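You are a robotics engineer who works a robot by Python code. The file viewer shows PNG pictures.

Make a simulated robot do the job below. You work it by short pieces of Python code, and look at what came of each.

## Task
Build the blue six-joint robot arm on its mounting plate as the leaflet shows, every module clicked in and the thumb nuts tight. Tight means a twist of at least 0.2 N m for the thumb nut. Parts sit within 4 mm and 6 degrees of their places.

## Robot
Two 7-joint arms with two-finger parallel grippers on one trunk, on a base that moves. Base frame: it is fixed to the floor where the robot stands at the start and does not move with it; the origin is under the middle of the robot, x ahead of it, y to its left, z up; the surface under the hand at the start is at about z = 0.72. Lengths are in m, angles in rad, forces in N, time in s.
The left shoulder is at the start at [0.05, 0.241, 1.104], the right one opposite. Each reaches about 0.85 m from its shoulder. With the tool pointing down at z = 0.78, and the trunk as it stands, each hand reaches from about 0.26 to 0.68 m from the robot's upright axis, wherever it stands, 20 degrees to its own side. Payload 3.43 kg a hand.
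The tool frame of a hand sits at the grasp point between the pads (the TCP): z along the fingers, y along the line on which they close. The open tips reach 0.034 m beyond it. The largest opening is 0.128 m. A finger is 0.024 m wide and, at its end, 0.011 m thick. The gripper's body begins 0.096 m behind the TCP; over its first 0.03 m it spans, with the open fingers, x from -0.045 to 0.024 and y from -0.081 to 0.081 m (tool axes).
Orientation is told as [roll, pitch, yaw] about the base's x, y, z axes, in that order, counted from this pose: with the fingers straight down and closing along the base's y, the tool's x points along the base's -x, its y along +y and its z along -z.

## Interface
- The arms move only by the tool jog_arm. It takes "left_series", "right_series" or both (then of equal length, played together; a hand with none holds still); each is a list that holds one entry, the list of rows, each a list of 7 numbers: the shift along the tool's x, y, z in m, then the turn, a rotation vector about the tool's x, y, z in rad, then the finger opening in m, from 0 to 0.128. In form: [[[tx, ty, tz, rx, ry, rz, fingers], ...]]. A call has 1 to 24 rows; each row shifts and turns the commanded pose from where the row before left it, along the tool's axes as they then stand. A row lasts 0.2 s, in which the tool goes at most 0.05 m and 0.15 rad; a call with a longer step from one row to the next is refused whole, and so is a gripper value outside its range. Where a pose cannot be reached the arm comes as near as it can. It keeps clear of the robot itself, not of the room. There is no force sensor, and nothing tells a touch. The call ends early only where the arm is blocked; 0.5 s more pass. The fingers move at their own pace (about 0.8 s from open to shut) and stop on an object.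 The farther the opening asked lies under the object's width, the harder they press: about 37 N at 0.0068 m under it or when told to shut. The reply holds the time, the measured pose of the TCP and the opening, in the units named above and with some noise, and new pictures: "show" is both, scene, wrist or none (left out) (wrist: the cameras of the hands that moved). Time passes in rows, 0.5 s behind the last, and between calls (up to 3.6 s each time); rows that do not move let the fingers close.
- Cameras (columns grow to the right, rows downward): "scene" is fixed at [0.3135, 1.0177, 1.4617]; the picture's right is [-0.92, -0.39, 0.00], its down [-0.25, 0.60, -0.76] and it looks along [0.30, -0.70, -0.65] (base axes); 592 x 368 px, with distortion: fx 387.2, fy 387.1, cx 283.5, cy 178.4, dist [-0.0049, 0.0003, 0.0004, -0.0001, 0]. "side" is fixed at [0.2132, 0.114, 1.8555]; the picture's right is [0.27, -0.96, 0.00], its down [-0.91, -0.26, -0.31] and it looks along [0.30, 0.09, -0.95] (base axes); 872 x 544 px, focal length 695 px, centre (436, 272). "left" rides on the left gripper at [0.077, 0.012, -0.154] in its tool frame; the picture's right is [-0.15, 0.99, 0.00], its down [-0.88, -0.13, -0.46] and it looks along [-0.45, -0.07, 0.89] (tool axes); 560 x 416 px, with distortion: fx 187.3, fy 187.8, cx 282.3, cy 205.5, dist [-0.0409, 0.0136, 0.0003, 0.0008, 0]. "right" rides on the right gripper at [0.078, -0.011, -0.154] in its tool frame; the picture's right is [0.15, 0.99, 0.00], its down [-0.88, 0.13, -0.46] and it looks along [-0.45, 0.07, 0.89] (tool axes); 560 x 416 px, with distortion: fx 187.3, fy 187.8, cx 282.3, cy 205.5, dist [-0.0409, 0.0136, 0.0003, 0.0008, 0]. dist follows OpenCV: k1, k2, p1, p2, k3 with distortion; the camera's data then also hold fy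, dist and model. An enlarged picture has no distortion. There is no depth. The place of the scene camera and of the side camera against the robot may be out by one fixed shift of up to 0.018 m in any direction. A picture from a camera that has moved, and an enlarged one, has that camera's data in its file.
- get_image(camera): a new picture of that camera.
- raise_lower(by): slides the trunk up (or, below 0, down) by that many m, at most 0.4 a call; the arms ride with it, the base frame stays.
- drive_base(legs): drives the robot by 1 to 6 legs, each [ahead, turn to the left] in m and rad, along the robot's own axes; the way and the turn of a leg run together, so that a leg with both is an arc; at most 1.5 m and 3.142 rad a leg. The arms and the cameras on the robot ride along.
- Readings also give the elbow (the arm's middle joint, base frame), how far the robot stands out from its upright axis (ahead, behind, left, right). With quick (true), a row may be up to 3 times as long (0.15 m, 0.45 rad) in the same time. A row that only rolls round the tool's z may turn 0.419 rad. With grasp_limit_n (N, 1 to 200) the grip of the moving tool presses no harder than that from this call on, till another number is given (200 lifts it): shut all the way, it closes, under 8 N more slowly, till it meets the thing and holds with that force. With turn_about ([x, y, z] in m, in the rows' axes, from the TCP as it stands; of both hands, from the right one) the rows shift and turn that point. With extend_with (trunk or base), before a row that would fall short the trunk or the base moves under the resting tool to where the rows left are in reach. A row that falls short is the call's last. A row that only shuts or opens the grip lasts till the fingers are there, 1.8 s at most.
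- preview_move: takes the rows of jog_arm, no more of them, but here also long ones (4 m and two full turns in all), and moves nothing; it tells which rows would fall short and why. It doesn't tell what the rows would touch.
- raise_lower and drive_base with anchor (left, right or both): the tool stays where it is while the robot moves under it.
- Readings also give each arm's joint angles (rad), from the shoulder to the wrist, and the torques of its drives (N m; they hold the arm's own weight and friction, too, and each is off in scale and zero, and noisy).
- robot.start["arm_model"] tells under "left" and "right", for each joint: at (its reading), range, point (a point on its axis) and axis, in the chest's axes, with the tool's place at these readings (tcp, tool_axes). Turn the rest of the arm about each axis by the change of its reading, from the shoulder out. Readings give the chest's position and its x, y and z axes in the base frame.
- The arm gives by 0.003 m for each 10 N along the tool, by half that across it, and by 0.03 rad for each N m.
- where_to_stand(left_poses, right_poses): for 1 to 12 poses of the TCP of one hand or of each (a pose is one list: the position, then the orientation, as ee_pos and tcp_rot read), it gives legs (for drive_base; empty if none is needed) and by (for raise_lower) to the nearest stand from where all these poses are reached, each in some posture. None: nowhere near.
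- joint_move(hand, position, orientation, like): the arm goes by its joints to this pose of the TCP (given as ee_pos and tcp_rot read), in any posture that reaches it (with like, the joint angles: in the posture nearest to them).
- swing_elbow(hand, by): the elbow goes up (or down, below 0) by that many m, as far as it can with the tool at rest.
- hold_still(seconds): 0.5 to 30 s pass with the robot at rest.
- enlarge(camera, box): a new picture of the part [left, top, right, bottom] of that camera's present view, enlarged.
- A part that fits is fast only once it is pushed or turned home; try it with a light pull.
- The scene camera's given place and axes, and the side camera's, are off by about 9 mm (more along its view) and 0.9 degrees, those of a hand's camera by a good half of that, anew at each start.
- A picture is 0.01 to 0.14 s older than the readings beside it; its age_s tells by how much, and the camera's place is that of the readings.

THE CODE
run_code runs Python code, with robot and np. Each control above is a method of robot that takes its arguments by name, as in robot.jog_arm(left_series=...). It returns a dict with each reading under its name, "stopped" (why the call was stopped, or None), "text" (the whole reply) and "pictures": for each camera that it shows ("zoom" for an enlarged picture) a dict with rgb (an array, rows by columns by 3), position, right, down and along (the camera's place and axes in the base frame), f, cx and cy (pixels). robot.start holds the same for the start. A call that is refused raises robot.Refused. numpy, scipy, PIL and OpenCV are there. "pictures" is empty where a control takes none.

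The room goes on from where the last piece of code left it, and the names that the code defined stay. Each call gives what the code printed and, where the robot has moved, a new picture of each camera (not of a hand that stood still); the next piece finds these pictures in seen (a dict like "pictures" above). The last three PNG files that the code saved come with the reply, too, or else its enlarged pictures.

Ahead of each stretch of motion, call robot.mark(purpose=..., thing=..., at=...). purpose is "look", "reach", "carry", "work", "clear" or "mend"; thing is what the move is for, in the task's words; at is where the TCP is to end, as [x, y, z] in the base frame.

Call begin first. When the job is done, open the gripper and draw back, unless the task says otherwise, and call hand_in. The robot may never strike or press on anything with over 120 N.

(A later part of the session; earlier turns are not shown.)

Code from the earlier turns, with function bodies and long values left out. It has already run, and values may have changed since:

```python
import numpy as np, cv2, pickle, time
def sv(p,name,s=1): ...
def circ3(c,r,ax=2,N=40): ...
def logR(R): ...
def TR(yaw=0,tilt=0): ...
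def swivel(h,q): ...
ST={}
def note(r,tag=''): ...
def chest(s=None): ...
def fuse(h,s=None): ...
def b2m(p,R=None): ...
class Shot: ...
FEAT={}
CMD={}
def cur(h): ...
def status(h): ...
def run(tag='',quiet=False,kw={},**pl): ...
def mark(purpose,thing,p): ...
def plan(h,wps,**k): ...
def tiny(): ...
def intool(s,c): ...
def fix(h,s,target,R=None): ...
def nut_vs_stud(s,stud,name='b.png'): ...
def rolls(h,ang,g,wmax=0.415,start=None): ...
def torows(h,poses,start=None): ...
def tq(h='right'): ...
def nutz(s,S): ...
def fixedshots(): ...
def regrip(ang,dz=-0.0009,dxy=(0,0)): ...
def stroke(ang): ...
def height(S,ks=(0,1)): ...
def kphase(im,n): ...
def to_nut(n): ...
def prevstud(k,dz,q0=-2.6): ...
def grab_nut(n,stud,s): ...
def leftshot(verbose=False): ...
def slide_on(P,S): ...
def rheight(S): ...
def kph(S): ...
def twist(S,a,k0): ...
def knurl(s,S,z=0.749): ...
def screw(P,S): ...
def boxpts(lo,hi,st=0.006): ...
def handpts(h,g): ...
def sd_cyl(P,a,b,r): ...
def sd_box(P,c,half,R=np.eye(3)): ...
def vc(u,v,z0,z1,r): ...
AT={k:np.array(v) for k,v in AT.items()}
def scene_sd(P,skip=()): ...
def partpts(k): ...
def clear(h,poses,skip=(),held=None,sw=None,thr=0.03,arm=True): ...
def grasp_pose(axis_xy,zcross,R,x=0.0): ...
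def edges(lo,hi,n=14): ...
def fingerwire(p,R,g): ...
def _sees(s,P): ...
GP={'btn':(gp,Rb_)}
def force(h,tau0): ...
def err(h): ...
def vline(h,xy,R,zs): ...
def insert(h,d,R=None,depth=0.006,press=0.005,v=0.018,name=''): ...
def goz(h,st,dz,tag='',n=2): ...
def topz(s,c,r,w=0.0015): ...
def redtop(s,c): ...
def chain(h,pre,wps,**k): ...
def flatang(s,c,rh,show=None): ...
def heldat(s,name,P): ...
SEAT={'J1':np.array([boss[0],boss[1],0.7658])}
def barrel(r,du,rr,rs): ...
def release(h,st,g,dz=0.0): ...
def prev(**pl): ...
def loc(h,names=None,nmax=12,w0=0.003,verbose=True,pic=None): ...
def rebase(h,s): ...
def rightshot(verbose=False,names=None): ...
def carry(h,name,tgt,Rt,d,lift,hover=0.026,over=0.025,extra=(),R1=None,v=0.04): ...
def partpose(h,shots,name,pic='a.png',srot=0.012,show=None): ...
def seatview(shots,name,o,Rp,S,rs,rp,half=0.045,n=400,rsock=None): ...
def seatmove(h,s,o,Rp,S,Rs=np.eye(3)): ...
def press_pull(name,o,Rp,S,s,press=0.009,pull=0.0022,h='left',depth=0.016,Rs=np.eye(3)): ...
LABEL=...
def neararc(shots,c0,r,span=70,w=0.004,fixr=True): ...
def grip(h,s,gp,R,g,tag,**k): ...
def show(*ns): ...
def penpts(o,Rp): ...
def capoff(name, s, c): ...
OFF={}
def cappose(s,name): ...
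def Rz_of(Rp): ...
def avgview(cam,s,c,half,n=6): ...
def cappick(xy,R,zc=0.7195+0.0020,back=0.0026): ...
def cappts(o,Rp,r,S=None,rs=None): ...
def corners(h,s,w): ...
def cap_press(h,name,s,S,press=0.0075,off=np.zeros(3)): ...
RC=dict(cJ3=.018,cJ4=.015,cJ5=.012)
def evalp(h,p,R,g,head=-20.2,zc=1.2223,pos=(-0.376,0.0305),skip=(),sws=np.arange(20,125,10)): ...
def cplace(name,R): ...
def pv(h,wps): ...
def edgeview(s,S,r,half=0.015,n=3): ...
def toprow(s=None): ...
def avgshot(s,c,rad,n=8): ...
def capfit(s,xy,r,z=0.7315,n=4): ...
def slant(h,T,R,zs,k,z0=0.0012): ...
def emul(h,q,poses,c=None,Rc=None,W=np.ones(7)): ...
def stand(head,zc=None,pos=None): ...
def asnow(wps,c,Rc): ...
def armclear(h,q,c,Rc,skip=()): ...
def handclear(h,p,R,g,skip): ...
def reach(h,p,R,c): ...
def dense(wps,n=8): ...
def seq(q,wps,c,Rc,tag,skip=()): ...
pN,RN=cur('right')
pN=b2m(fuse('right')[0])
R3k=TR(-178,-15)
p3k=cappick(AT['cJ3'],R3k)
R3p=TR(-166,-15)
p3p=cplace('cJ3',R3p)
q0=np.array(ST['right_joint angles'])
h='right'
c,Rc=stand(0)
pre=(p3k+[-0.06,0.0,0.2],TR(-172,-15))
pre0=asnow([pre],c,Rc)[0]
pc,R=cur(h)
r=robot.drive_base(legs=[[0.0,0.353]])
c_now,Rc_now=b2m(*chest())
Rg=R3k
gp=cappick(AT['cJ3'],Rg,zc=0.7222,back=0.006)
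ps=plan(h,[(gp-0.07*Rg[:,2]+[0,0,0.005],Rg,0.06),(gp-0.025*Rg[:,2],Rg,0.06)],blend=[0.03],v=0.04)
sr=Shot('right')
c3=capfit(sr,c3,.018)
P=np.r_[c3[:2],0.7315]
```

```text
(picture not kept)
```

```python
c4=capfit(sr,AT['cJ4'],.015); print(sr.circ(c4-[0,0,.003],.015,0.001))
AT['cJ3'][:2]=c3[:2]; gp=cappick(AT['cJ3'],Rg,zc=0.7224,back=0.006)
rebase(h,sr); tgt,Rt=grip(h,sr,gp,Rg,0.024,'cJ3'); print(tgt,ST['right_grip_width'])
sr2=Shot('right'); c3=capfit(sr2,c3,.018); cc=sr2.circ(c3-[0,0,.003],.018,0.001); print(cc)
tp=corners(h,sr2,ST['right_grip_width']); print('corner z',[round(t[:,2].min(),4) for t in tp])
P=np.r_[c3[:2],0.7195]; sv(sr2.look(P+[0,0,.012],0.035,500,cappts(P,np.eye(3),.018)+tp),'a.png'); tiny()
OFF['cJ3']=capoff('cJ3',sr2,P); GP['cJ3']=(AT['cJ3']-sr2.tcp()[1]@OFF['cJ3'][0],sr2.tcp()[1])
S=SEAT['cJ3']; R1=R3p; hov=S+[0,0,0.012]-R1@OFF['cJ3'][0]
wp=[(tgt+[0,0,0.02],Rt),(tgt+[-0.04,0,0.2],Rt),([0.04,-0.33,1.2],R1),([0.02,-0.17,1.27],R1),([-0.06,-0.04,1.21],R1),(hov+[0,0,0.025],R1),(hov,R1)]
ps=plan(h,wp,blend=[0.005,0.08,0.08,0.07,0.04,0.02],v=0.045); print(len(ps))
prev(right=ps); clear(h,ps[1:],held=('cJ3',GP['cJ3']),arm=False)
o=emul(h,ST['right_joint angles'],[b2m(p,R_) for p,R_,g in ps])
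for i,(x,p) in enumerate(zip(o,ps)): print(i,np.round(b2m(p[0]),3),np.round(x[0],2),'sw %.0f'%np.degrees(swivel(h,x[0])),*armclear(h,x[0],c_now,Rc_now))
```

```text
top [ 0.289  -0.5013  0.7315] r 12.92 q 0.57 z by size 0.7482
(array([ 0.2888, -0.5009,  0.7285]), np.float64(0.014669348096082176), np.float64(0.7833333333333333), 0.00011650296011746596)
right t=432.2 tcp [ 0.1593 -0.5176  0.7585] err mm [1.2 0.5 0.2] mrad [-1.4 -9.2  1.4] grip 0.0344 q [ 0.99  0.98 -1.41  0.84 -1.52  0.84 -0.23] sw 101 chest 1.226
[ 0.1581 -0.5181  0.7583] 0.0344
  top [ 0.1618 -0.5175  0.7315] r 14.96 q 0.91 z by size 0.7316
(array([ 0.1621, -0.5175,  0.7285]), np.float64(0.018124353205537833), np.float64(0.6583333333333333), 0.00012105435809885922)
corner z [np.float64(0.7226), np.float64(0.7225)]
23
  clear right: finger-FA 11.3@21, held-J3 11.8@21, finger-J3 15.1@21, held-FA 15.2@20, held-cFA 19.7@19, finger-cFA 20.8@19, held-J5 22.8@16, held-cJ5 23.8@16, finger-cJ5 24.6@16, finger-J5 27.6@16
0 [ 0.158 -0.518  0.781] [ 1.02  1.03 -1.42  0.92 -1.54  0.89 -0.19] sw 100 (112, 'leaf') [-0.17 -0.47  1.13]
1 [ 0.149 -0.518  0.818] [ 1.08  1.12 -1.42  1.07 -1.58  0.95 -0.12] sw 99 (135, 'leaf') [-0.19 -0.48  1.15]
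2 [ 0.14  -0.518  0.861] [ 1.14  1.22 -1.41  1.2  -1.6   1.03 -0.06] sw 97 (163, 'leaf') [-0.21 -0.49  1.17]
3 [ 0.13  -0.517  0.904] [ 1.21  1.29 -1.39  1.31 -1.62  1.12 -0.02] sw 94 (183, 'J5') [-0.23 -0.5   1.19]
4 [ 0.119 -0.509  0.947] [ 1.27  1.35 -1.36  1.42 -1.63  1.23  0.01] sw 91 (186, 'J5') [-0.24 -0.51  1.2 ]
5 [ 0.109 -0.492  0.986] [ 1.34  1.4  -1.32  1.52 -1.63  1.33  0.06] sw 88 (188, 'tool') [-0.25 -0.51  1.21]
6 [ 0.097 -0.468  1.022] [ 1.39  1.42 -1.28  1.63 -1.62  1.43  0.11] sw 84 (189, 'tool') [-0.26 -0.51  1.22]
7 [ 0.086 -0.442  1.056] [ 1.45  1.42 -1.24  1.72 -1.6   1.52  0.17] sw 81 (190, 'J5') [-0.26 -0.51  1.22]
8 [ 0.075 -0.415  1.09 ] [ 1.51  1.41 -1.2   1.79 -1.57  1.63  0.23] sw 78 (188, 'pen') [-0.26 -0.51  1.23]
9 [ 0.064 -0.389  1.124] [ 1.58  1.38 -1.15  1.84 -1.53  1.73  0.29] sw 74 (180, 'pen') [-0.25 -0.51  1.23]
10 [ 0.054 -0.362  1.158] [ 1.65  1.32 -1.11  1.87 -1.48  1.83  0.36] sw 71 (177, 'pen') [-0.23 -0.51  1.24]
11 [ 0.044 -0.33   1.188] [ 1.72  1.24 -1.08  1.89 -1.43  1.91  0.46] sw 69 (174, 'pen') [-0.21 -0.5   1.25]
12 [ 0.036 -0.294  1.213] [ 1.78  1.15 -1.06  1.91 -1.38  1.97  0.58] sw 68 (169, 'pen') [-0.19 -0.49  1.26]
13 [ 0.031 -0.255  1.233] [ 1.84  1.04 -1.06  1.91 -1.33  2.01  0.71] sw 68 (162, 'pen') [-0.16 -0.47  1.28]
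14 [ 0.025 -0.214  1.25 ] [ 1.92  0.92 -1.1   1.9  -1.28  2.01  0.83] sw 72 (152, 'tool') [-0.14 -0.45  1.3 ]
15 [ 0.013 -0.172  1.257] [ 1.96  0.82 -1.11  1.91 -1.24  2.    0.97] sw 76 (141, 'tool') [-0.12 -0.42  1.32]
16 [-0.004 -0.132  1.251] [ 1.98  0.72 -1.12  1.96 -1.21  1.96  1.12] sw 80 (130, 'pen') [-0.1  -0.4   1.33]
17 [-0.026 -0.096  1.236] [ 1.98  0.64 -1.14  2.03 -1.19  1.91  1.26] sw 85 (119, 'pen') [-0.09 -0.38  1.33]
18 [-0.047 -0.06   1.219] [ 1.99  0.54 -1.16  2.09 -1.19  1.85  1.4 ] sw 90 (105, 'pen') [-0.08 -0.36  1.34]
19 [-0.06  -0.024  1.196] [ 1.99  0.43 -1.21  2.11 -1.22  1.79  1.52] sw 95 (87, 'pen') [-0.06 -0.32  1.35]
20 [-0.062  0.008  1.17 ] [ 1.96  0.33 -1.27  2.1  -1.29  1.73  1.59] sw 97 (68, 'pen') [-0.05 -0.29  1.34]
21 [-0.063  0.025  1.147] [ 1.93  0.28 -1.32  2.11 -1.35  1.69  1.63] sw 98 (55, 'pen') [-0.04 -0.28  1.33]
22 [-0.063  0.025  1.131] [ 1.91  0.28 -1.35  2.14 -1.39  1.67  1.64] sw 98 (50, 'pen') [-0.04 -0.28  1.33]
at 432 s; pictures: scene, right, side, a.png, z.png
```

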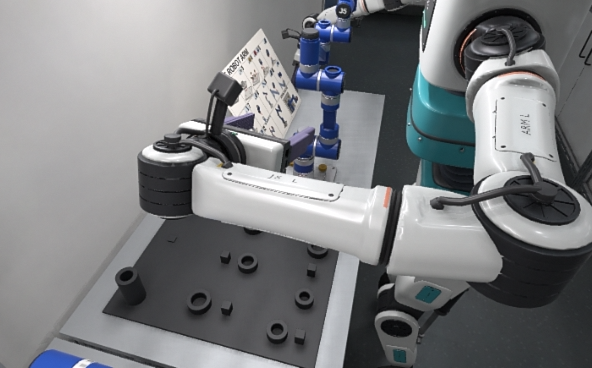

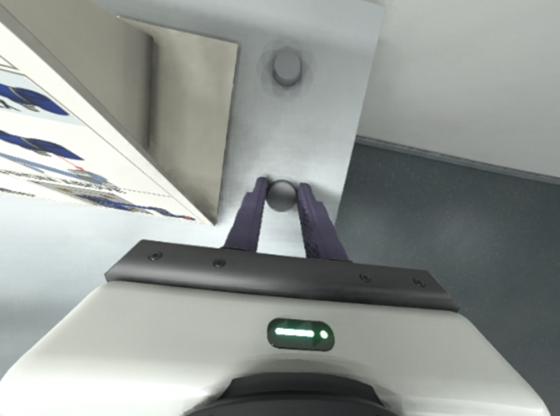

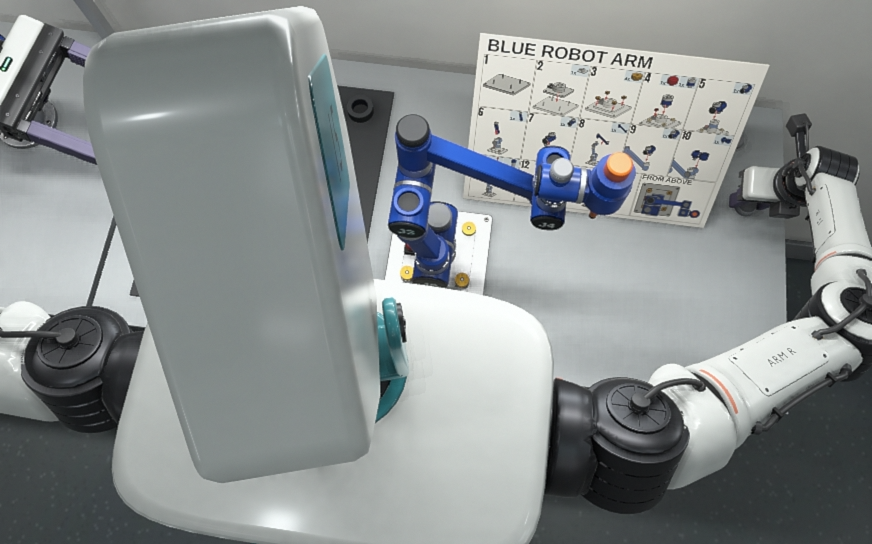

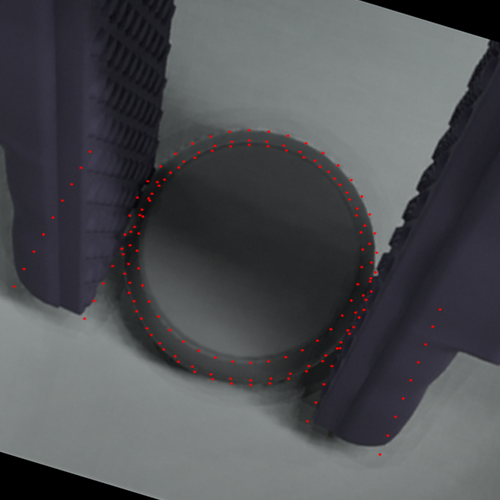

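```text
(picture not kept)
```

```python
wp=[(tgt+[0,0,0.02],Rt),(tgt+[-0.04,0,0.2],Rt),([0.04,-0.33,1.2],TR(-162,-28)),([0.02,-0.17,1.27],TR(-160,-27)),([-0.06,-0.04,1.21],R1),(hov+[0,0,0.025],R1),(hov,R1)]
ps=plan(h,wp,blend=[0.005,0.08,0.08,0.07,0.04,0.02],v=0.045); print(len(ps))
prev(right=ps); clear(h,ps[1:],held=('cJ3',GP['cJ3']),arm=False)
o=emul(h,ST['right_joint angles'],[b2m(p,R_) for p,R_,g in ps])
print('max q6',max(x[0][5] for x in o),'end sw',np.degrees(swivel(h,o[-1][0])),armclear(h,o[-1][0],c_now,Rc_now),'row18',armclear(h,o[18][0],c_now,Rc_now),np.degrees(swivel(h,o[18][0])))
mark('carry',LABEL['cJ3'],hov); run('carry cJ3',right=ps[:19])
q=np.array(ST['right_joint angles']); print(armclear(h,q,*b2m(*chest())))
o=emul(h,q,[b2m(p,R_) for p,R_,g in ps[19:]]+[(hov-[0,0,0.02],R1)]); print([(round(np.degrees(swivel(h,x[0]))),armclear(h,x[0],c_now,Rc_now)[0]) for x in o])
```

```text
23
  clear right: finger-FA 11.3@21, held-J3 11.8@21, finger-J3 15.1@21, held-FA 15.2@20, held-cFA 19.7@19, finger-cFA 20.8@19, held-J5 24.0@16, held-cJ5 26.5@16, finger-cJ5 28.0@16
max q6 1.89205635726857 end sw 96.81714415022527 ((47, 'pen'), array([-0.04, -0.28,  1.32])) row18 ((104, 'pen'), array([-0.08, -0.36,  1.34])) 89.59960136197104
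right t=436.6 tcp [-0.0487 -0.0581  1.2163] err mm [-1.8  2.2 -2.7] mrad [-1.3 -2.5 -4.6] grip 0.0341 q [ 2.08  0.58 -1.25  2.13 -1.18  1.76  1.39] sw 96 chest 1.228
((119, 'pen'), array([-0.09, -0.36,  1.36]))
[(100, (102, 'pen')), (103, (84, 'pen')), (104, (72, 'pen')), (103, (67, 'pen')), (103, (58, 'pen'))]
at 437 s; pictures: scene, right, side
```

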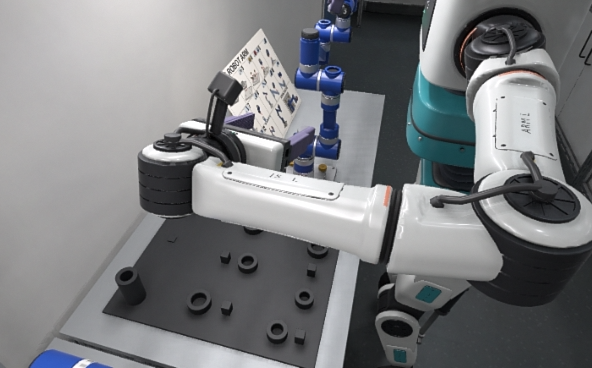

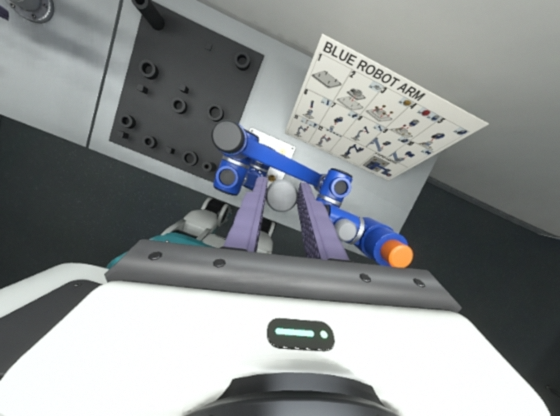

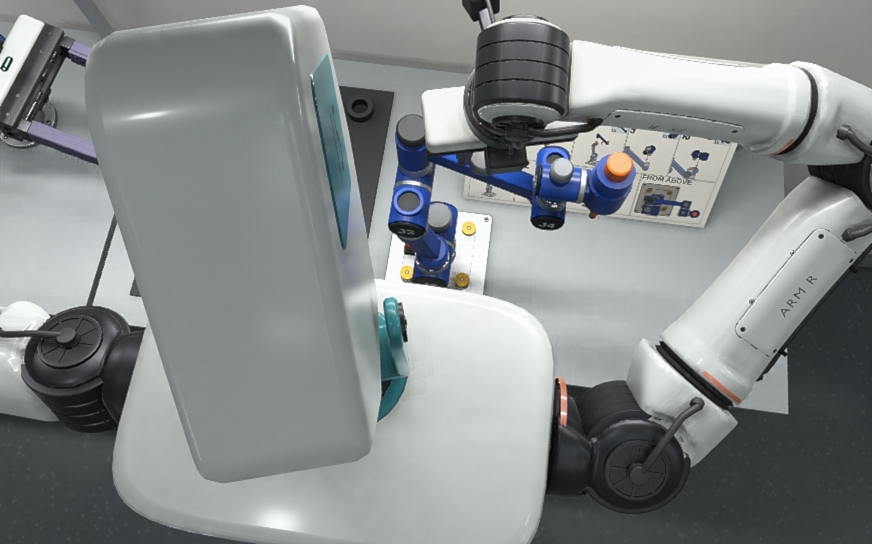

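```python
FEAT['cJ5t']=(SEAT['cJ5']+[0,0,0.012],0.00895,0)
sr=loc('right'); print('J3 socket',sr.circ(SEAT['cJ3'],.0179),'J4 socket',sr.circ(SEAT['cJ4'],.0149)); rebase(h,sr)
hov=S+[0,0,0.010]-R1@OFF['cJ3'][0]
ps=plan(h,[(hov+[0,-0.003,0.045],R1),(hov,R1)],blend=[0.03],v=0.035); prev(right=ps); clear(h,ps,held=('cJ3',GP['cJ3']),arm=False)
run('carry cJ3',right=ps); print(armclear(h,np.array(ST['right_joint angles']),*b2m(*chest())))
FEAT.pop('J3s',None)
sr=loc('right'); sl=loc('left'); sd=Shot('side'); sc=Shot('scene')
o,Rp=cappose(sr,'cJ3'); print(o,logR(Rp),o-S); print(capfit(sr,o,.018,o[2]+.012)-S)
sv(np.hstack([s.look(S+[0,0,.008],0.028,450,cappts(o,Rp,.018,S,.018)) for s in (sr,sl,sc,sd)]),'a.png'); tiny()
```

```text
right cFAt:0.7 J4s:0.5 J3s:0.7 nutA:0.1 nutD:0.4 s_fr:0.6 | tcp [-0.049  -0.0593  1.2158] vis-read [-0.3 -1.1 -0.4] [-2.   0.7 -0.8]
J3 socket (array([-0.0611,  0.0256,  1.0802]), np.float64(0.01767790859968358), np.float64(0.9916666666666667), 7.83769106572975e-05) J4 socket (array([-0.0075, -0.1394,  1.1245]), np.float64(0.014729318311687533), np.float64(0.9583333333333334), 0.00011542354084696507)
  clear right: held-J3 9.8@5, finger-FA 10.8@4, finger-J3 13.1@5, held-FA 15.1@3, finger-cFA 17.4@2, held-cFA 17.9@2
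right t=439.0 tcp [-0.0611  0.0237  1.1309] err mm [ 2.2 -1.2  1.6] mrad [-1.3 -4.   7.4] grip 0.0341 q [ 2.    0.3  -1.43  2.13 -1.35  1.58  1.61] sw 104 chest 1.227
((70, 'pen'), array([-0.05, -0.28,  1.35]))
  right cFAt:0.1 J4s:0.0 s_nl:0.1 s_fl:0.2 | tcp [-0.0612  0.0241  1.1306] vis-read [-0.1  0.4 -0.3] [-0.6  0.6  0.3]
  left s_nl:0.5 nutC:0.7 nutB:0.3 s_fl:0.5 nutA:0.4 nutD:0.3 s_nr:0.4 s_fr:0.2 | tcp [-0.0238  0.3624  1.1292] vis-read [-0.4  0.3 -0.6] [ 1.5  0.7 -0.9]
[-0.0591  0.0246  1.0915] [-0.0019  0.0062  0.2157] [ 0.0022 -0.0009  0.0113]
  top [-0.059   0.0245  1.1035] r 15.64 q 0.91 z by size 1.1123
[ 0.0023 -0.001   0.0233]
at 439 s; pictures: scene, right, side, a.png, z.png
```

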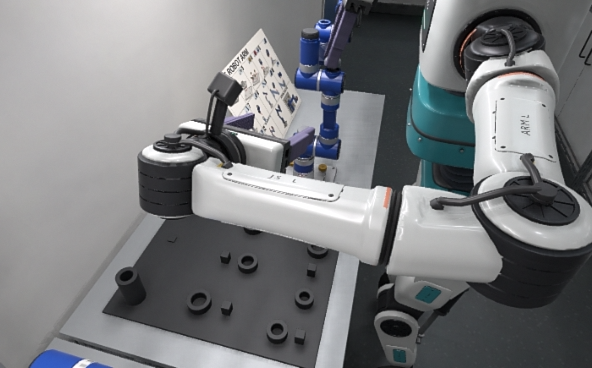

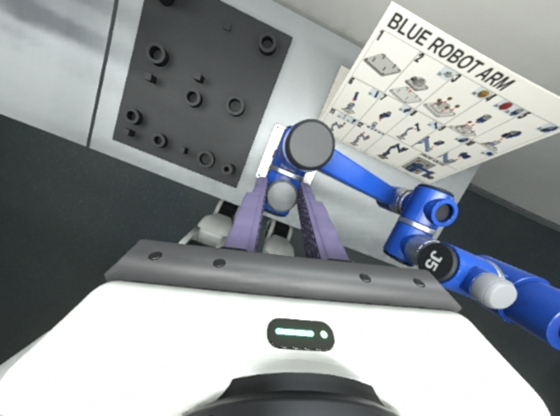

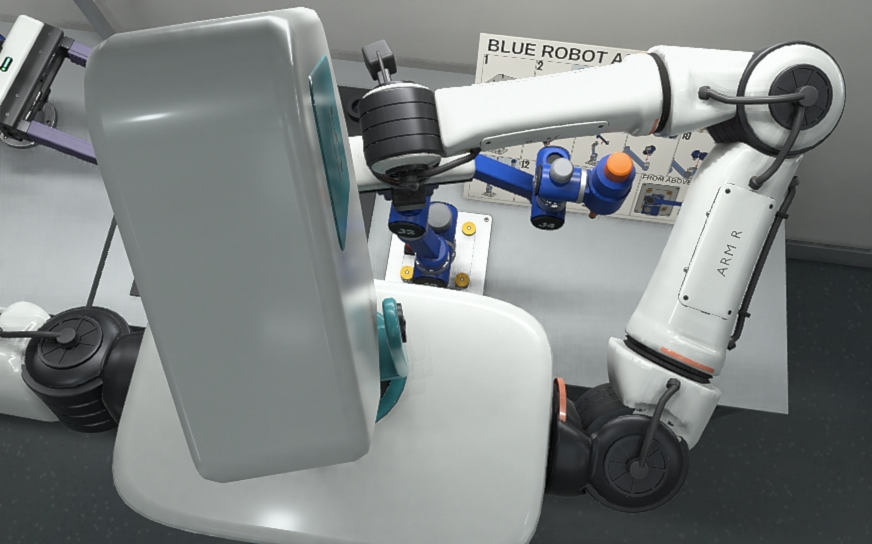

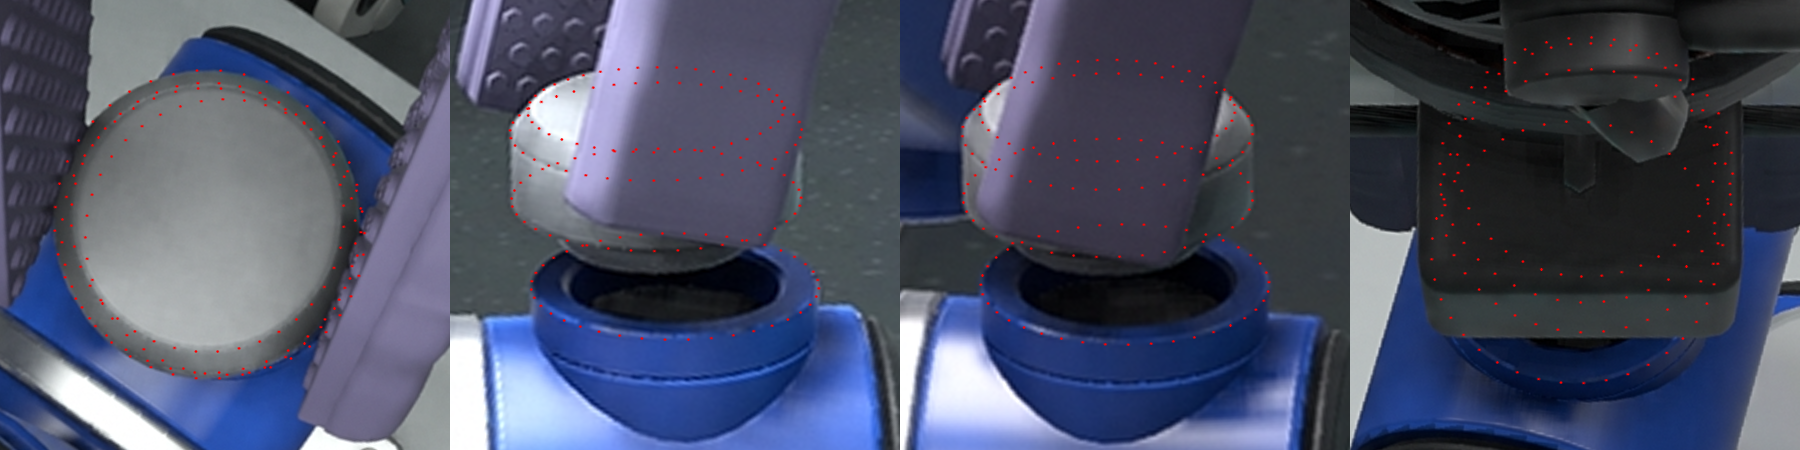

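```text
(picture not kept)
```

```python
d,R=seatmove(h,sr,o,Rp,S,Rz_of(Rp)); Tf=cur(h)[0]+d
mark('work',LABEL['cJ3'],Tf)
run('centre cJ3',right=vline(h,Tf,R,Tf[2]+np.array([0.0085,0.0055])))
sr=loc('right'); sl=loc('left',verbose=False); sc=Shot('scene')
o,Rp=cappose(sr,'cJ3'); print(o-S,logR(Rp))
sv(np.hstack([s.look(S+[0,0,.004],0.025,600,[circ3(S,.018),circ3(o,.018)]) for s in (sl,sc)]),'a.png'); tiny()
```

```text
right t=439.8 tcp [-0.0643  0.0257  1.1253] err mm [1.5 0.  1.9] mrad [-3.3  0.1  7.7] grip 0.0341 q [ 2.    0.29 -1.44  2.14 -1.36  1.57  1.63] sw 104 chest 1.227
  right cFAt:0.1 J4s:0.1 s_nl:0.1 s_fl:0.3 | tcp [-0.0638  0.0253  1.1251] vis-read [ 0.5 -0.5 -0.3] [-1.4  2.2  0.3]
[-0.0004  0.0002  0.0058] [-0.0021  0.0059  0.216 ]
at 440 s; pictures: scene, right, side, a.png, z.png
```

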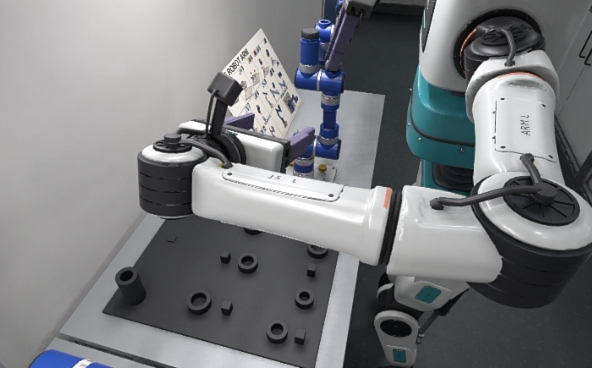

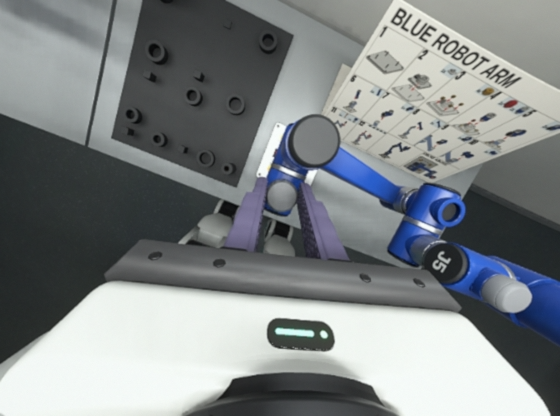

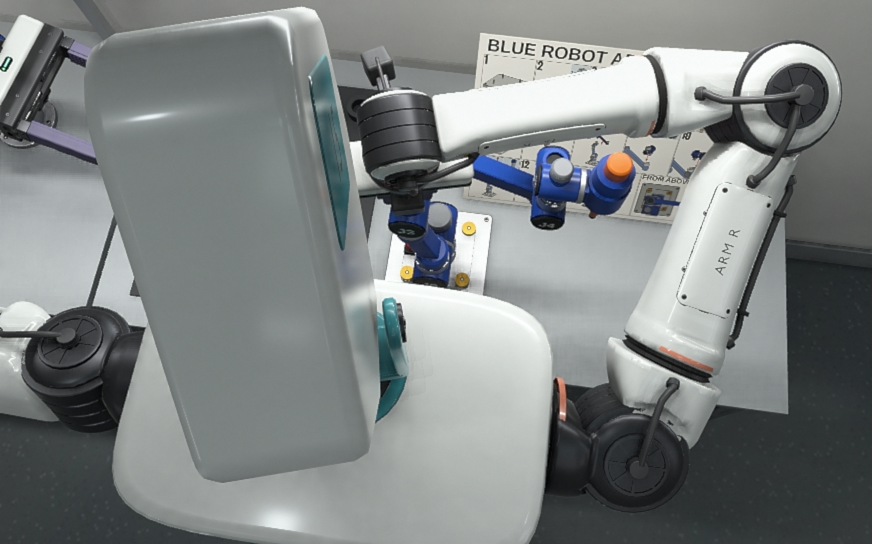

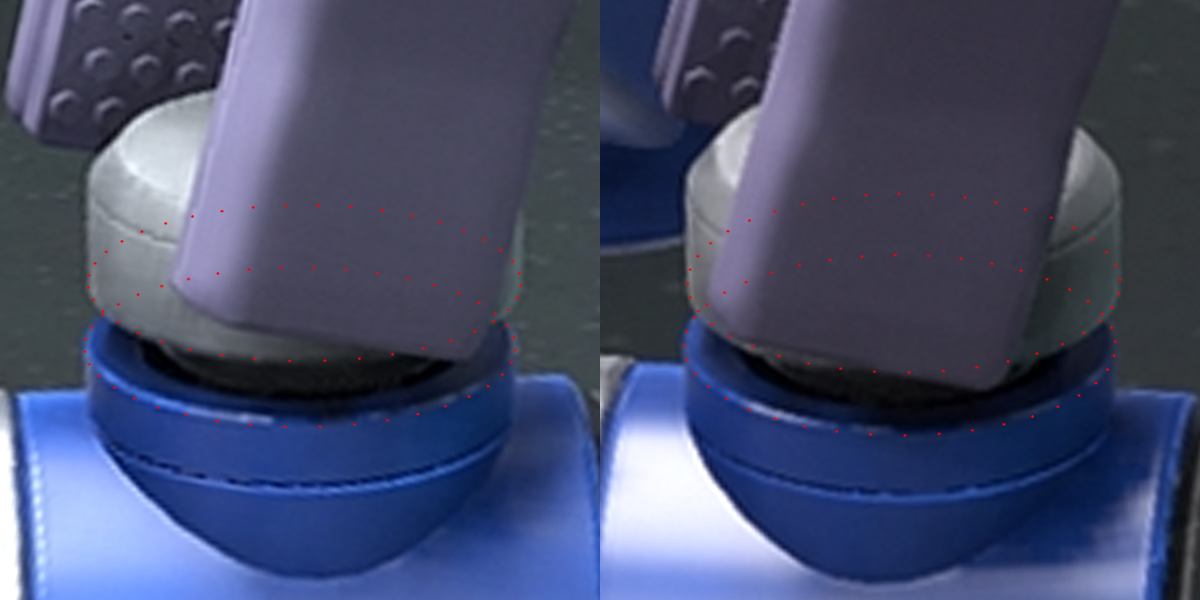

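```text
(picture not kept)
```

```python
Tf=Tf+[0.0003,-0.0001,-0.0003]; e0=err(h); tau=np.array(ST[h+'_joint torques']); st=(Tf,R,e0,tau)
run('press cJ3',right=slant(h,Tf,R,[0.0035,0.0016,0.0,-0.002,-0.0045,-0.007],(0.1,0.02)))
print('err change',np.round((err(h)-e0)*1e3,1),'force',np.round(force(h,tau),1),'hand from seat %.1f'%(((err(h)-e0)[2]-0.007)*1e3))
sl=loc('left',verbose=False); sc=Shot('scene')
sv(np.hstack([sl.look(S+[0,0,.004],0.025,600),edgeview(sl,S,.018),sc.look(S+[0,0,.004],0.025,600)]),'a.png'); tiny()
```

```text
right t=441.3 tcp [-0.064   0.0256  1.1192] err mm [ 0.7 -0.1  8.6] mrad [  5.2 -10.9   6.5] grip 0.0341 q [ 1.98  0.3  -1.45  2.16 -1.39  1.56  1.64] sw 104 chest 1.225
err change [-0.8 -0.2  6.6] force [ -0.3   2.  -18.6] hand from seat -0.4
at 441 s; pictures: scene, right, side, a.png, z.png
```

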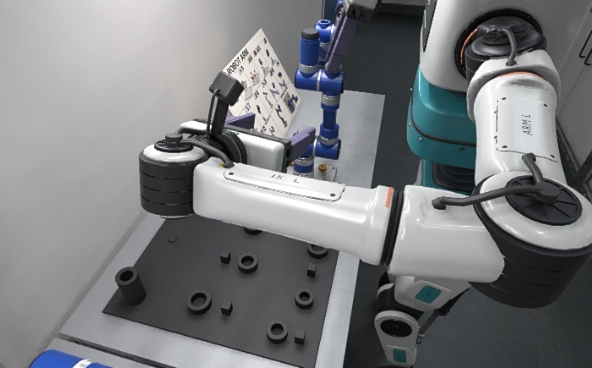

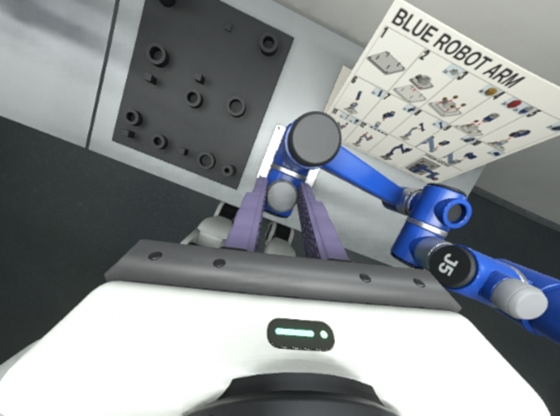

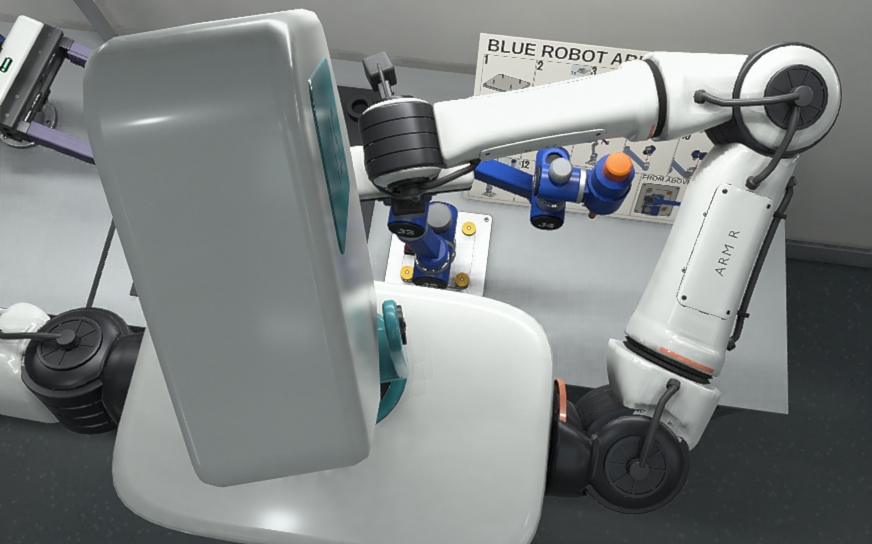

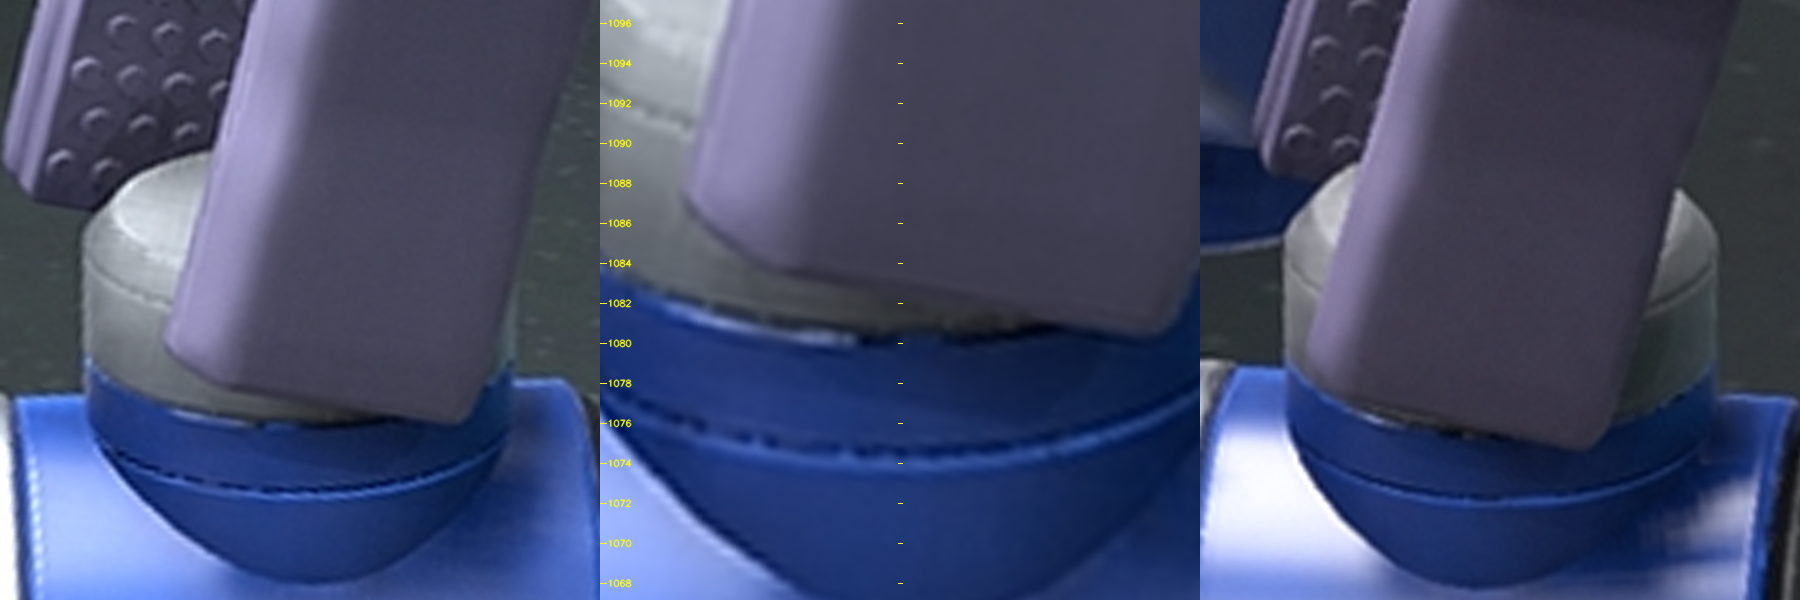

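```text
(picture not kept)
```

```python
mark('work',LABEL['cJ3'],Tf+[0,0,0.001])
goz(h,st,0.0012,'pull',3); status(h)
sl=loc('left',verbose=False); sc=Shot('scene')
sv(np.hstack([sl.look(S+[0,0,.004],0.025,600),edgeview(sl,S,.018),sc.look(S+[0,0,.004],0.025,600)]),'a.png'); tiny()
```

```text
pull dz 1.2: tcp at -0.0 mm from seat, err change mm [ 0.1 -0.4 -1.2] force [-0.9  0.3  1.6] grip 0.0341
right t=442.1 tcp [-0.0639  0.0252  1.1195] err mm [ 1.6 -0.4  0.7] mrad [ 4.7 -4.4  8. ] grip 0.0341 q [ 1.99  0.3  -1.45  2.16 -1.38  1.56  1.64] sw 104 chest 1.225
at 442 s; pictures: scene, side, a.png, z.png
```

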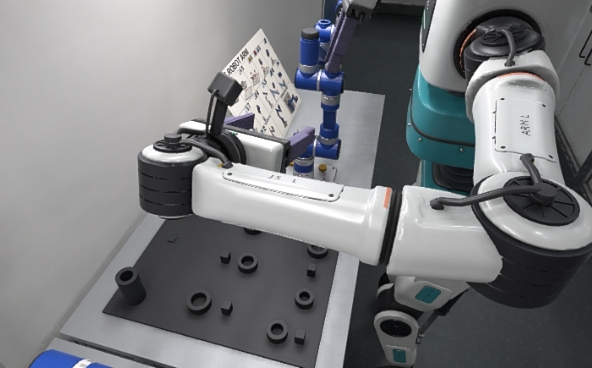

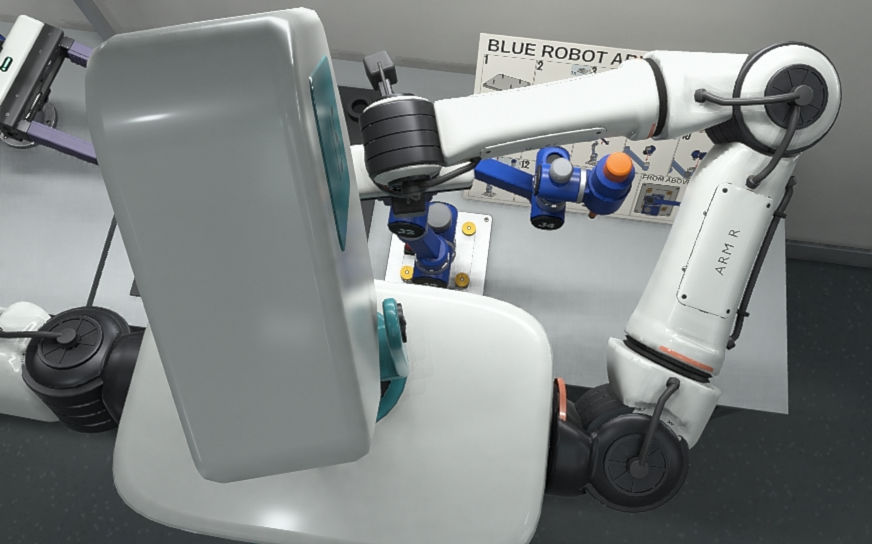

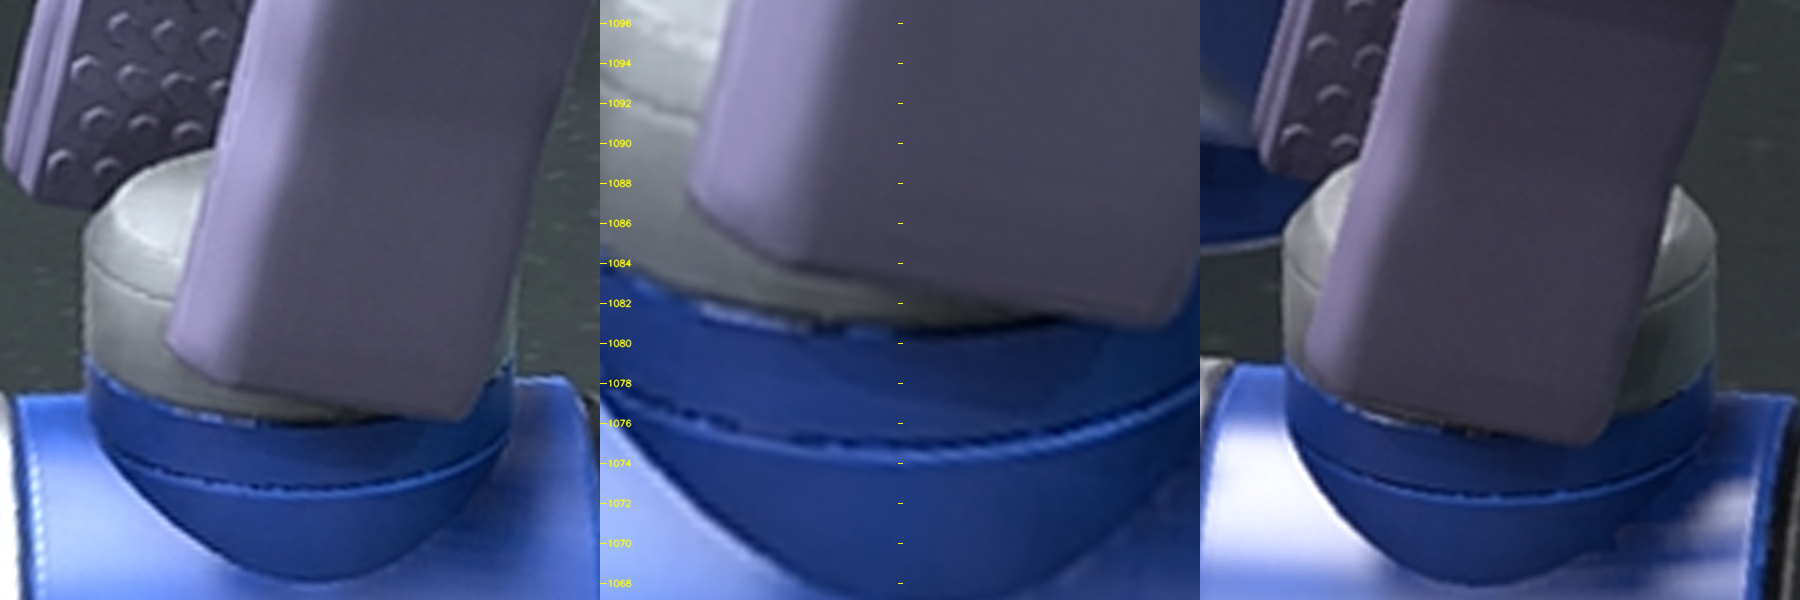

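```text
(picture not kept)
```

```python
mark('clear',LABEL['cJ3'],Tf)
run('release cJ3',right=release(h,st,0.047,-0.0003)); AT['cJ3']=SEAT['cJ3'].copy()
sl=loc('left',verbose=False); sv(np.hstack([sl.look(S+[0,0,.004],0.025,600),edgeview(sl,S,.018)]),'a.png'); tiny()
AT['cJ4'][:2]=[0.2888,-0.5010]
c_now,Rc_now=b2m(*chest()); pN=b2m(fuse(h)[0]); RN=cur(h)[1]; q0=np.array(ST['right_joint angles'])
for head,dz,tilt,yk in ((20,0.115,-34,-147),(25,0.11,-34,-145)):
    R4k=TR(yk,tilt); p4k=cappick(AT['cJ4'],R4k,zc=0.7222,back=0.003); R4p=TR(-14,tilt); p4p=cplace('cJ4',R4p)
    print(head,dz,handclear(h,p4k,R4k,0.05,('cJ4',)),handclear(h,p4p,R4p,0.04,('cJ4','J4')))
    c,Rc=stand(head); c2=c-[0,0,dz]; pre4=(p4k+[-0.11,-0.065,0.25],R4k); pre0=asnow([pre4],c,Rc)[0]; print(np.round(pre0[0],3))
    q=seq(q0,[(pN,RN),(pN+[0,-0.003,0.045],RN),([-0.06,-0.04,1.22],RN),([0.015,-0.17,1.28],TR(-160,-27)),([0.0,-0.40,1.22],TR(-162,-32)),pre0],c_now,Rc_now,'retreat')
    q=seq(q,[(pre4[0]-[0,0,dz],R4k),(p4k-0.06*R4k[:,2],R4k),(p4k,R4k)],c2,Rc,'pick4')
    up=p4k+[-0.07,-0.045,0.13]
    q=seq(q,[(p4k,R4k),(p4k+[0,0,0.02],R4k),(up,R4k)],c2,Rc,'lift4')
    wps=[(up+[0,0,dz],R4k),([0.15,-0.42,1.12],TR(-100,tilt)),([0.09,-0.22,1.2],TR(-40,tilt)),(p4p+[0.02,-0.003,0.04],R4p),(p4p,R4p)]
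    q=seq(q,wps,c,Rc,'place4')
    print('   ',pv('right',asnow([([0.015,-0.17,1.28],TR(-160,-27))],c_now,Rc_now)+asnow(wps+[(p4p-[0,0,0.008],R4p)],c,Rc)))
```

```text
right t=443.1 tcp [-0.0638  0.025   1.1183] err mm [ 1.7 -0.5  1. ] mrad [ 4.8 -3.4  7.4] grip 0.0472 q [ 1.98  0.3  -1.45  2.16 -1.38  1.56  1.64] sw 104 chest 1.225
20 0.115 (13, 'body-leaf') (10, 'finger-J5')
[-0.071 -0.723  1.008]
   retreat    sw 85 q [ 1.8  1.8 -1.8  1.  -1.1  1.3 -1.1] miss 0 margin 0.17 arm (67, 'pen')
   pick4      sw 137 q [ 1.4  1.3 -2.3  0.6 -0.2  0.9 -1.5] miss 0 margin 0.28 arm (72, 'J5')
   lift4      sw 86 q [ 2.   1.7 -1.9  0.9 -1.1  1.3 -1.1] miss 0 margin 0.26 arm (72, 'J5')
   place4     sw 98 q [ 2.4  1.1 -2.2  1.8 -0.6  1.9 -1.8] miss 10 margin 0.00 arm (71, 'pen')
    every row is in reach
25 0.11 (16, 'body-leaf') (10, 'finger-J5')
[-0.137 -0.747  1.008]
   retreat    sw 78 q [ 1.9  1.9 -1.7  0.9 -1.2  1.4 -1.2] miss 0 margin 0.17 arm (67, 'pen')
   pick4      sw 151 q [ 1.5  1.4 -2.5  0.6  0.1  1.  -1.6] miss 0 margin 0.00 arm (48, 'J5')
   lift4      sw 82 q [ 2.   1.8 -1.8  0.9 -1.2  1.3 -1.2] miss 0 margin 0.00 arm (48, 'J5')
   place4     sw 92 q [ 2.6  1.3 -2.3  1.9 -0.7  1.9 -1.8] miss 47 margin 0.00 arm (48, 'tool')
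    every row is in reach
at 443 s; pictures: scene, right, side, a.png, z.png
```

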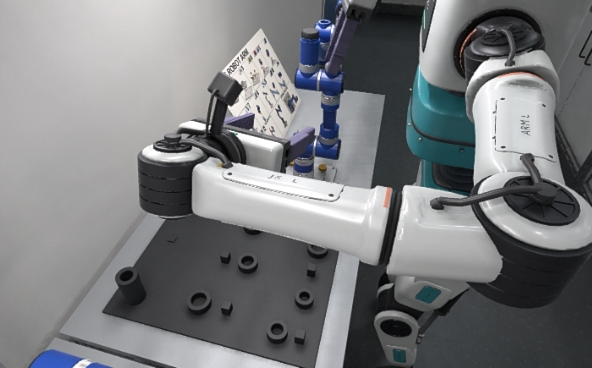

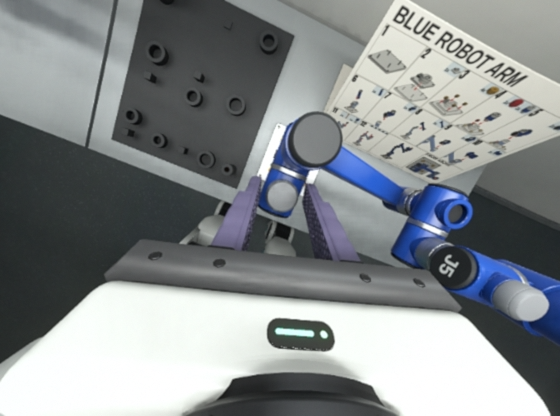

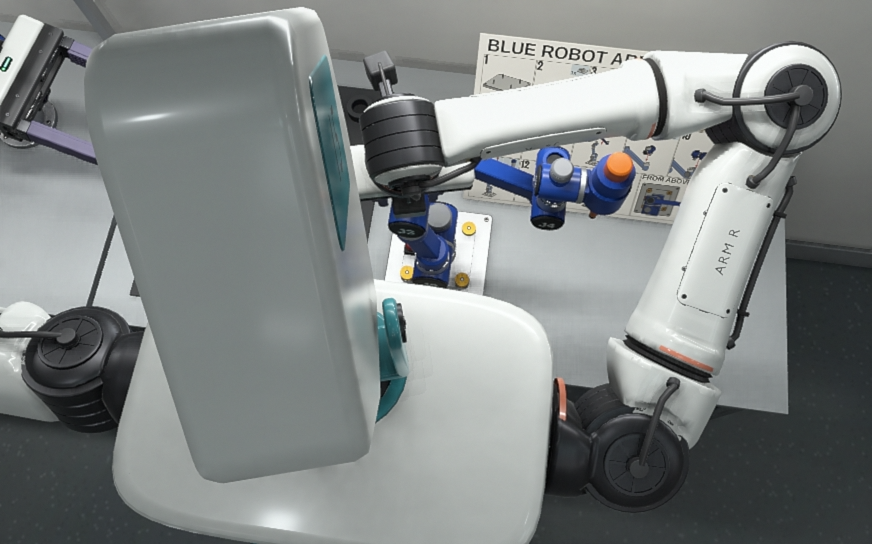

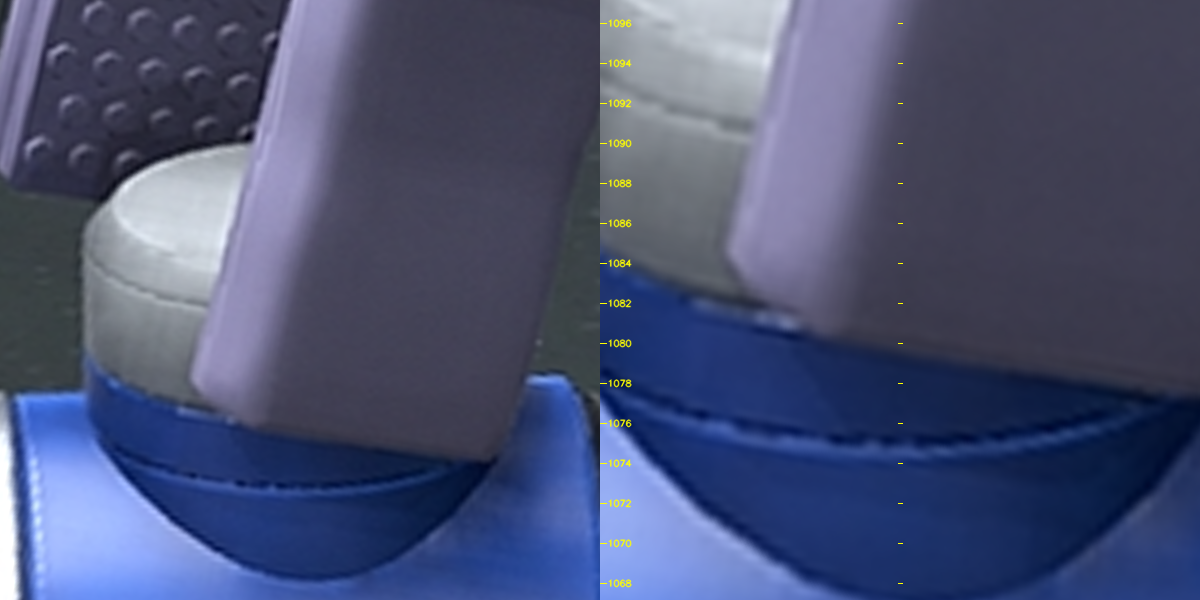

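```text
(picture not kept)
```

```python
tilt=-34; R4k=TR(-147,tilt); p4k=cappick(AT['cJ4'],R4k,zc=0.7222,back=0.003); R4p=TR(-14,tilt)
c,Rc=stand(20); pre4=(p4k+[-0.11,-0.065,0.25],R4k); pre0=asnow([pre4],c,Rc)[0]
pc,R=cur(h)
ps=plan(h,[(pc+[-0.002,-0.001,0.045],R),([-0.062,-0.04,1.22],R),([0.012,-0.17,1.28],TR(-160,-27)),([0.0,-0.40,1.22],TR(-162,-32),0.052),(pre0[0],pre0[1],0.052)],blend=[0.02,0.04,0.07,0.09],v=0.045); print(len(ps))
prev(right=ps); clear(h,ps,skip=('cJ3',),arm=False)
o=emul(h,q0,[b2m(p,R_) for p,R_,g in ps]); print(min(armclear(h,x[0],c_now,Rc_now)[0] for x in o),max(x[0][5] for x in o))
mark('reach',LABEL['cJ4'],p4k); run('off cJ3',right=ps)
r=robot.drive_base(legs=[[0.0,0.350]]); note(r,'turn')
for hh in ('left','right'): CMD[hh]=fuse(hh)
status('right'); c_now,Rc_now=b2m(*chest()); print(c_now,np.degrees(logR(Rc_now)),r['stopped'])
if not r['stopped']:
    r=robot.raise_lower(by=-0.115); note(r,'lower')
    for hh in ('left','right'): CMD[hh]=fuse(hh)
    status('right'); c_now,Rc_now=b2m(*chest()); print(c_now,r['stopped'])
sr=loc('right'); sl=loc('left')
E=[np.linspace([.114,-.449,.716],[.262,-.449,.98],25)]
sv(np.hstack([sr.look(np.r_[AT['cJ4'][:2],0.7315],0.035,500,cappts(AT['cJ4'],np.eye(3),.015)),sr.look([0.2,-0.46,0.8],0.2,500,E)]),'a.png'); tiny()
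```

```text
22
  clear right: finger-FA 11.6@0, finger-J3 24.3@0, finger-cJ5 25.5@4, finger-J5 27.4@3, finger-cFA 27.5@1
(72, 'pen') 1.8353644815812178
right t=448.0 tcp [-0.0658 -0.7228  1.0074] err mm [ 4.9 -0.1 -0.3] mrad [-0.3 -4.4  8.9] grip 0.0519 q [ 1.85  1.82 -1.78  0.97 -1.13  1.32 -1.15] sw 85 chest 1.224
right t=449.6 tcp [ 0.1729 -0.5723  1.0078] err mm [0. 0. 0.] mrad [0. 0. 0.] grip 0.0519 q [ 1.85  1.82 -1.77  0.97 -1.13  1.32 -1.14] sw 85 chest 1.224
[-0.3749  0.0299  1.2197] [-0.0378  0.0099 19.8956] None
right t=451.6 tcp [ 0.173  -0.5732  0.8944] err mm [0. 0. 0.] mrad [0. 0. 0.] grip 0.0519 q [ 1.85  1.82 -1.78  0.97 -1.13  1.31 -1.14] sw 85 chest 1.110
[-0.376   0.0298  1.1055] None
  right s_fr:0.1 | tcp [ 0.1726 -0.5737  0.894 ] vis-read [-0.4 -0.6 -0.4] [-1.2  0.   0.6]
  left s_nl:0.7 nutC:0.3 nutB:0.4 s_fl:0.4 nutA:0.4 s_nr:0.5 s_fr:0.1 | tcp [-0.1583  0.462   1.0143] vis-read [ 0.7  0.4 -0. ] [ 1.3 -0.7  0.4]
at 452 s; pictures: scene, right, left, side, a.png, z.png
```

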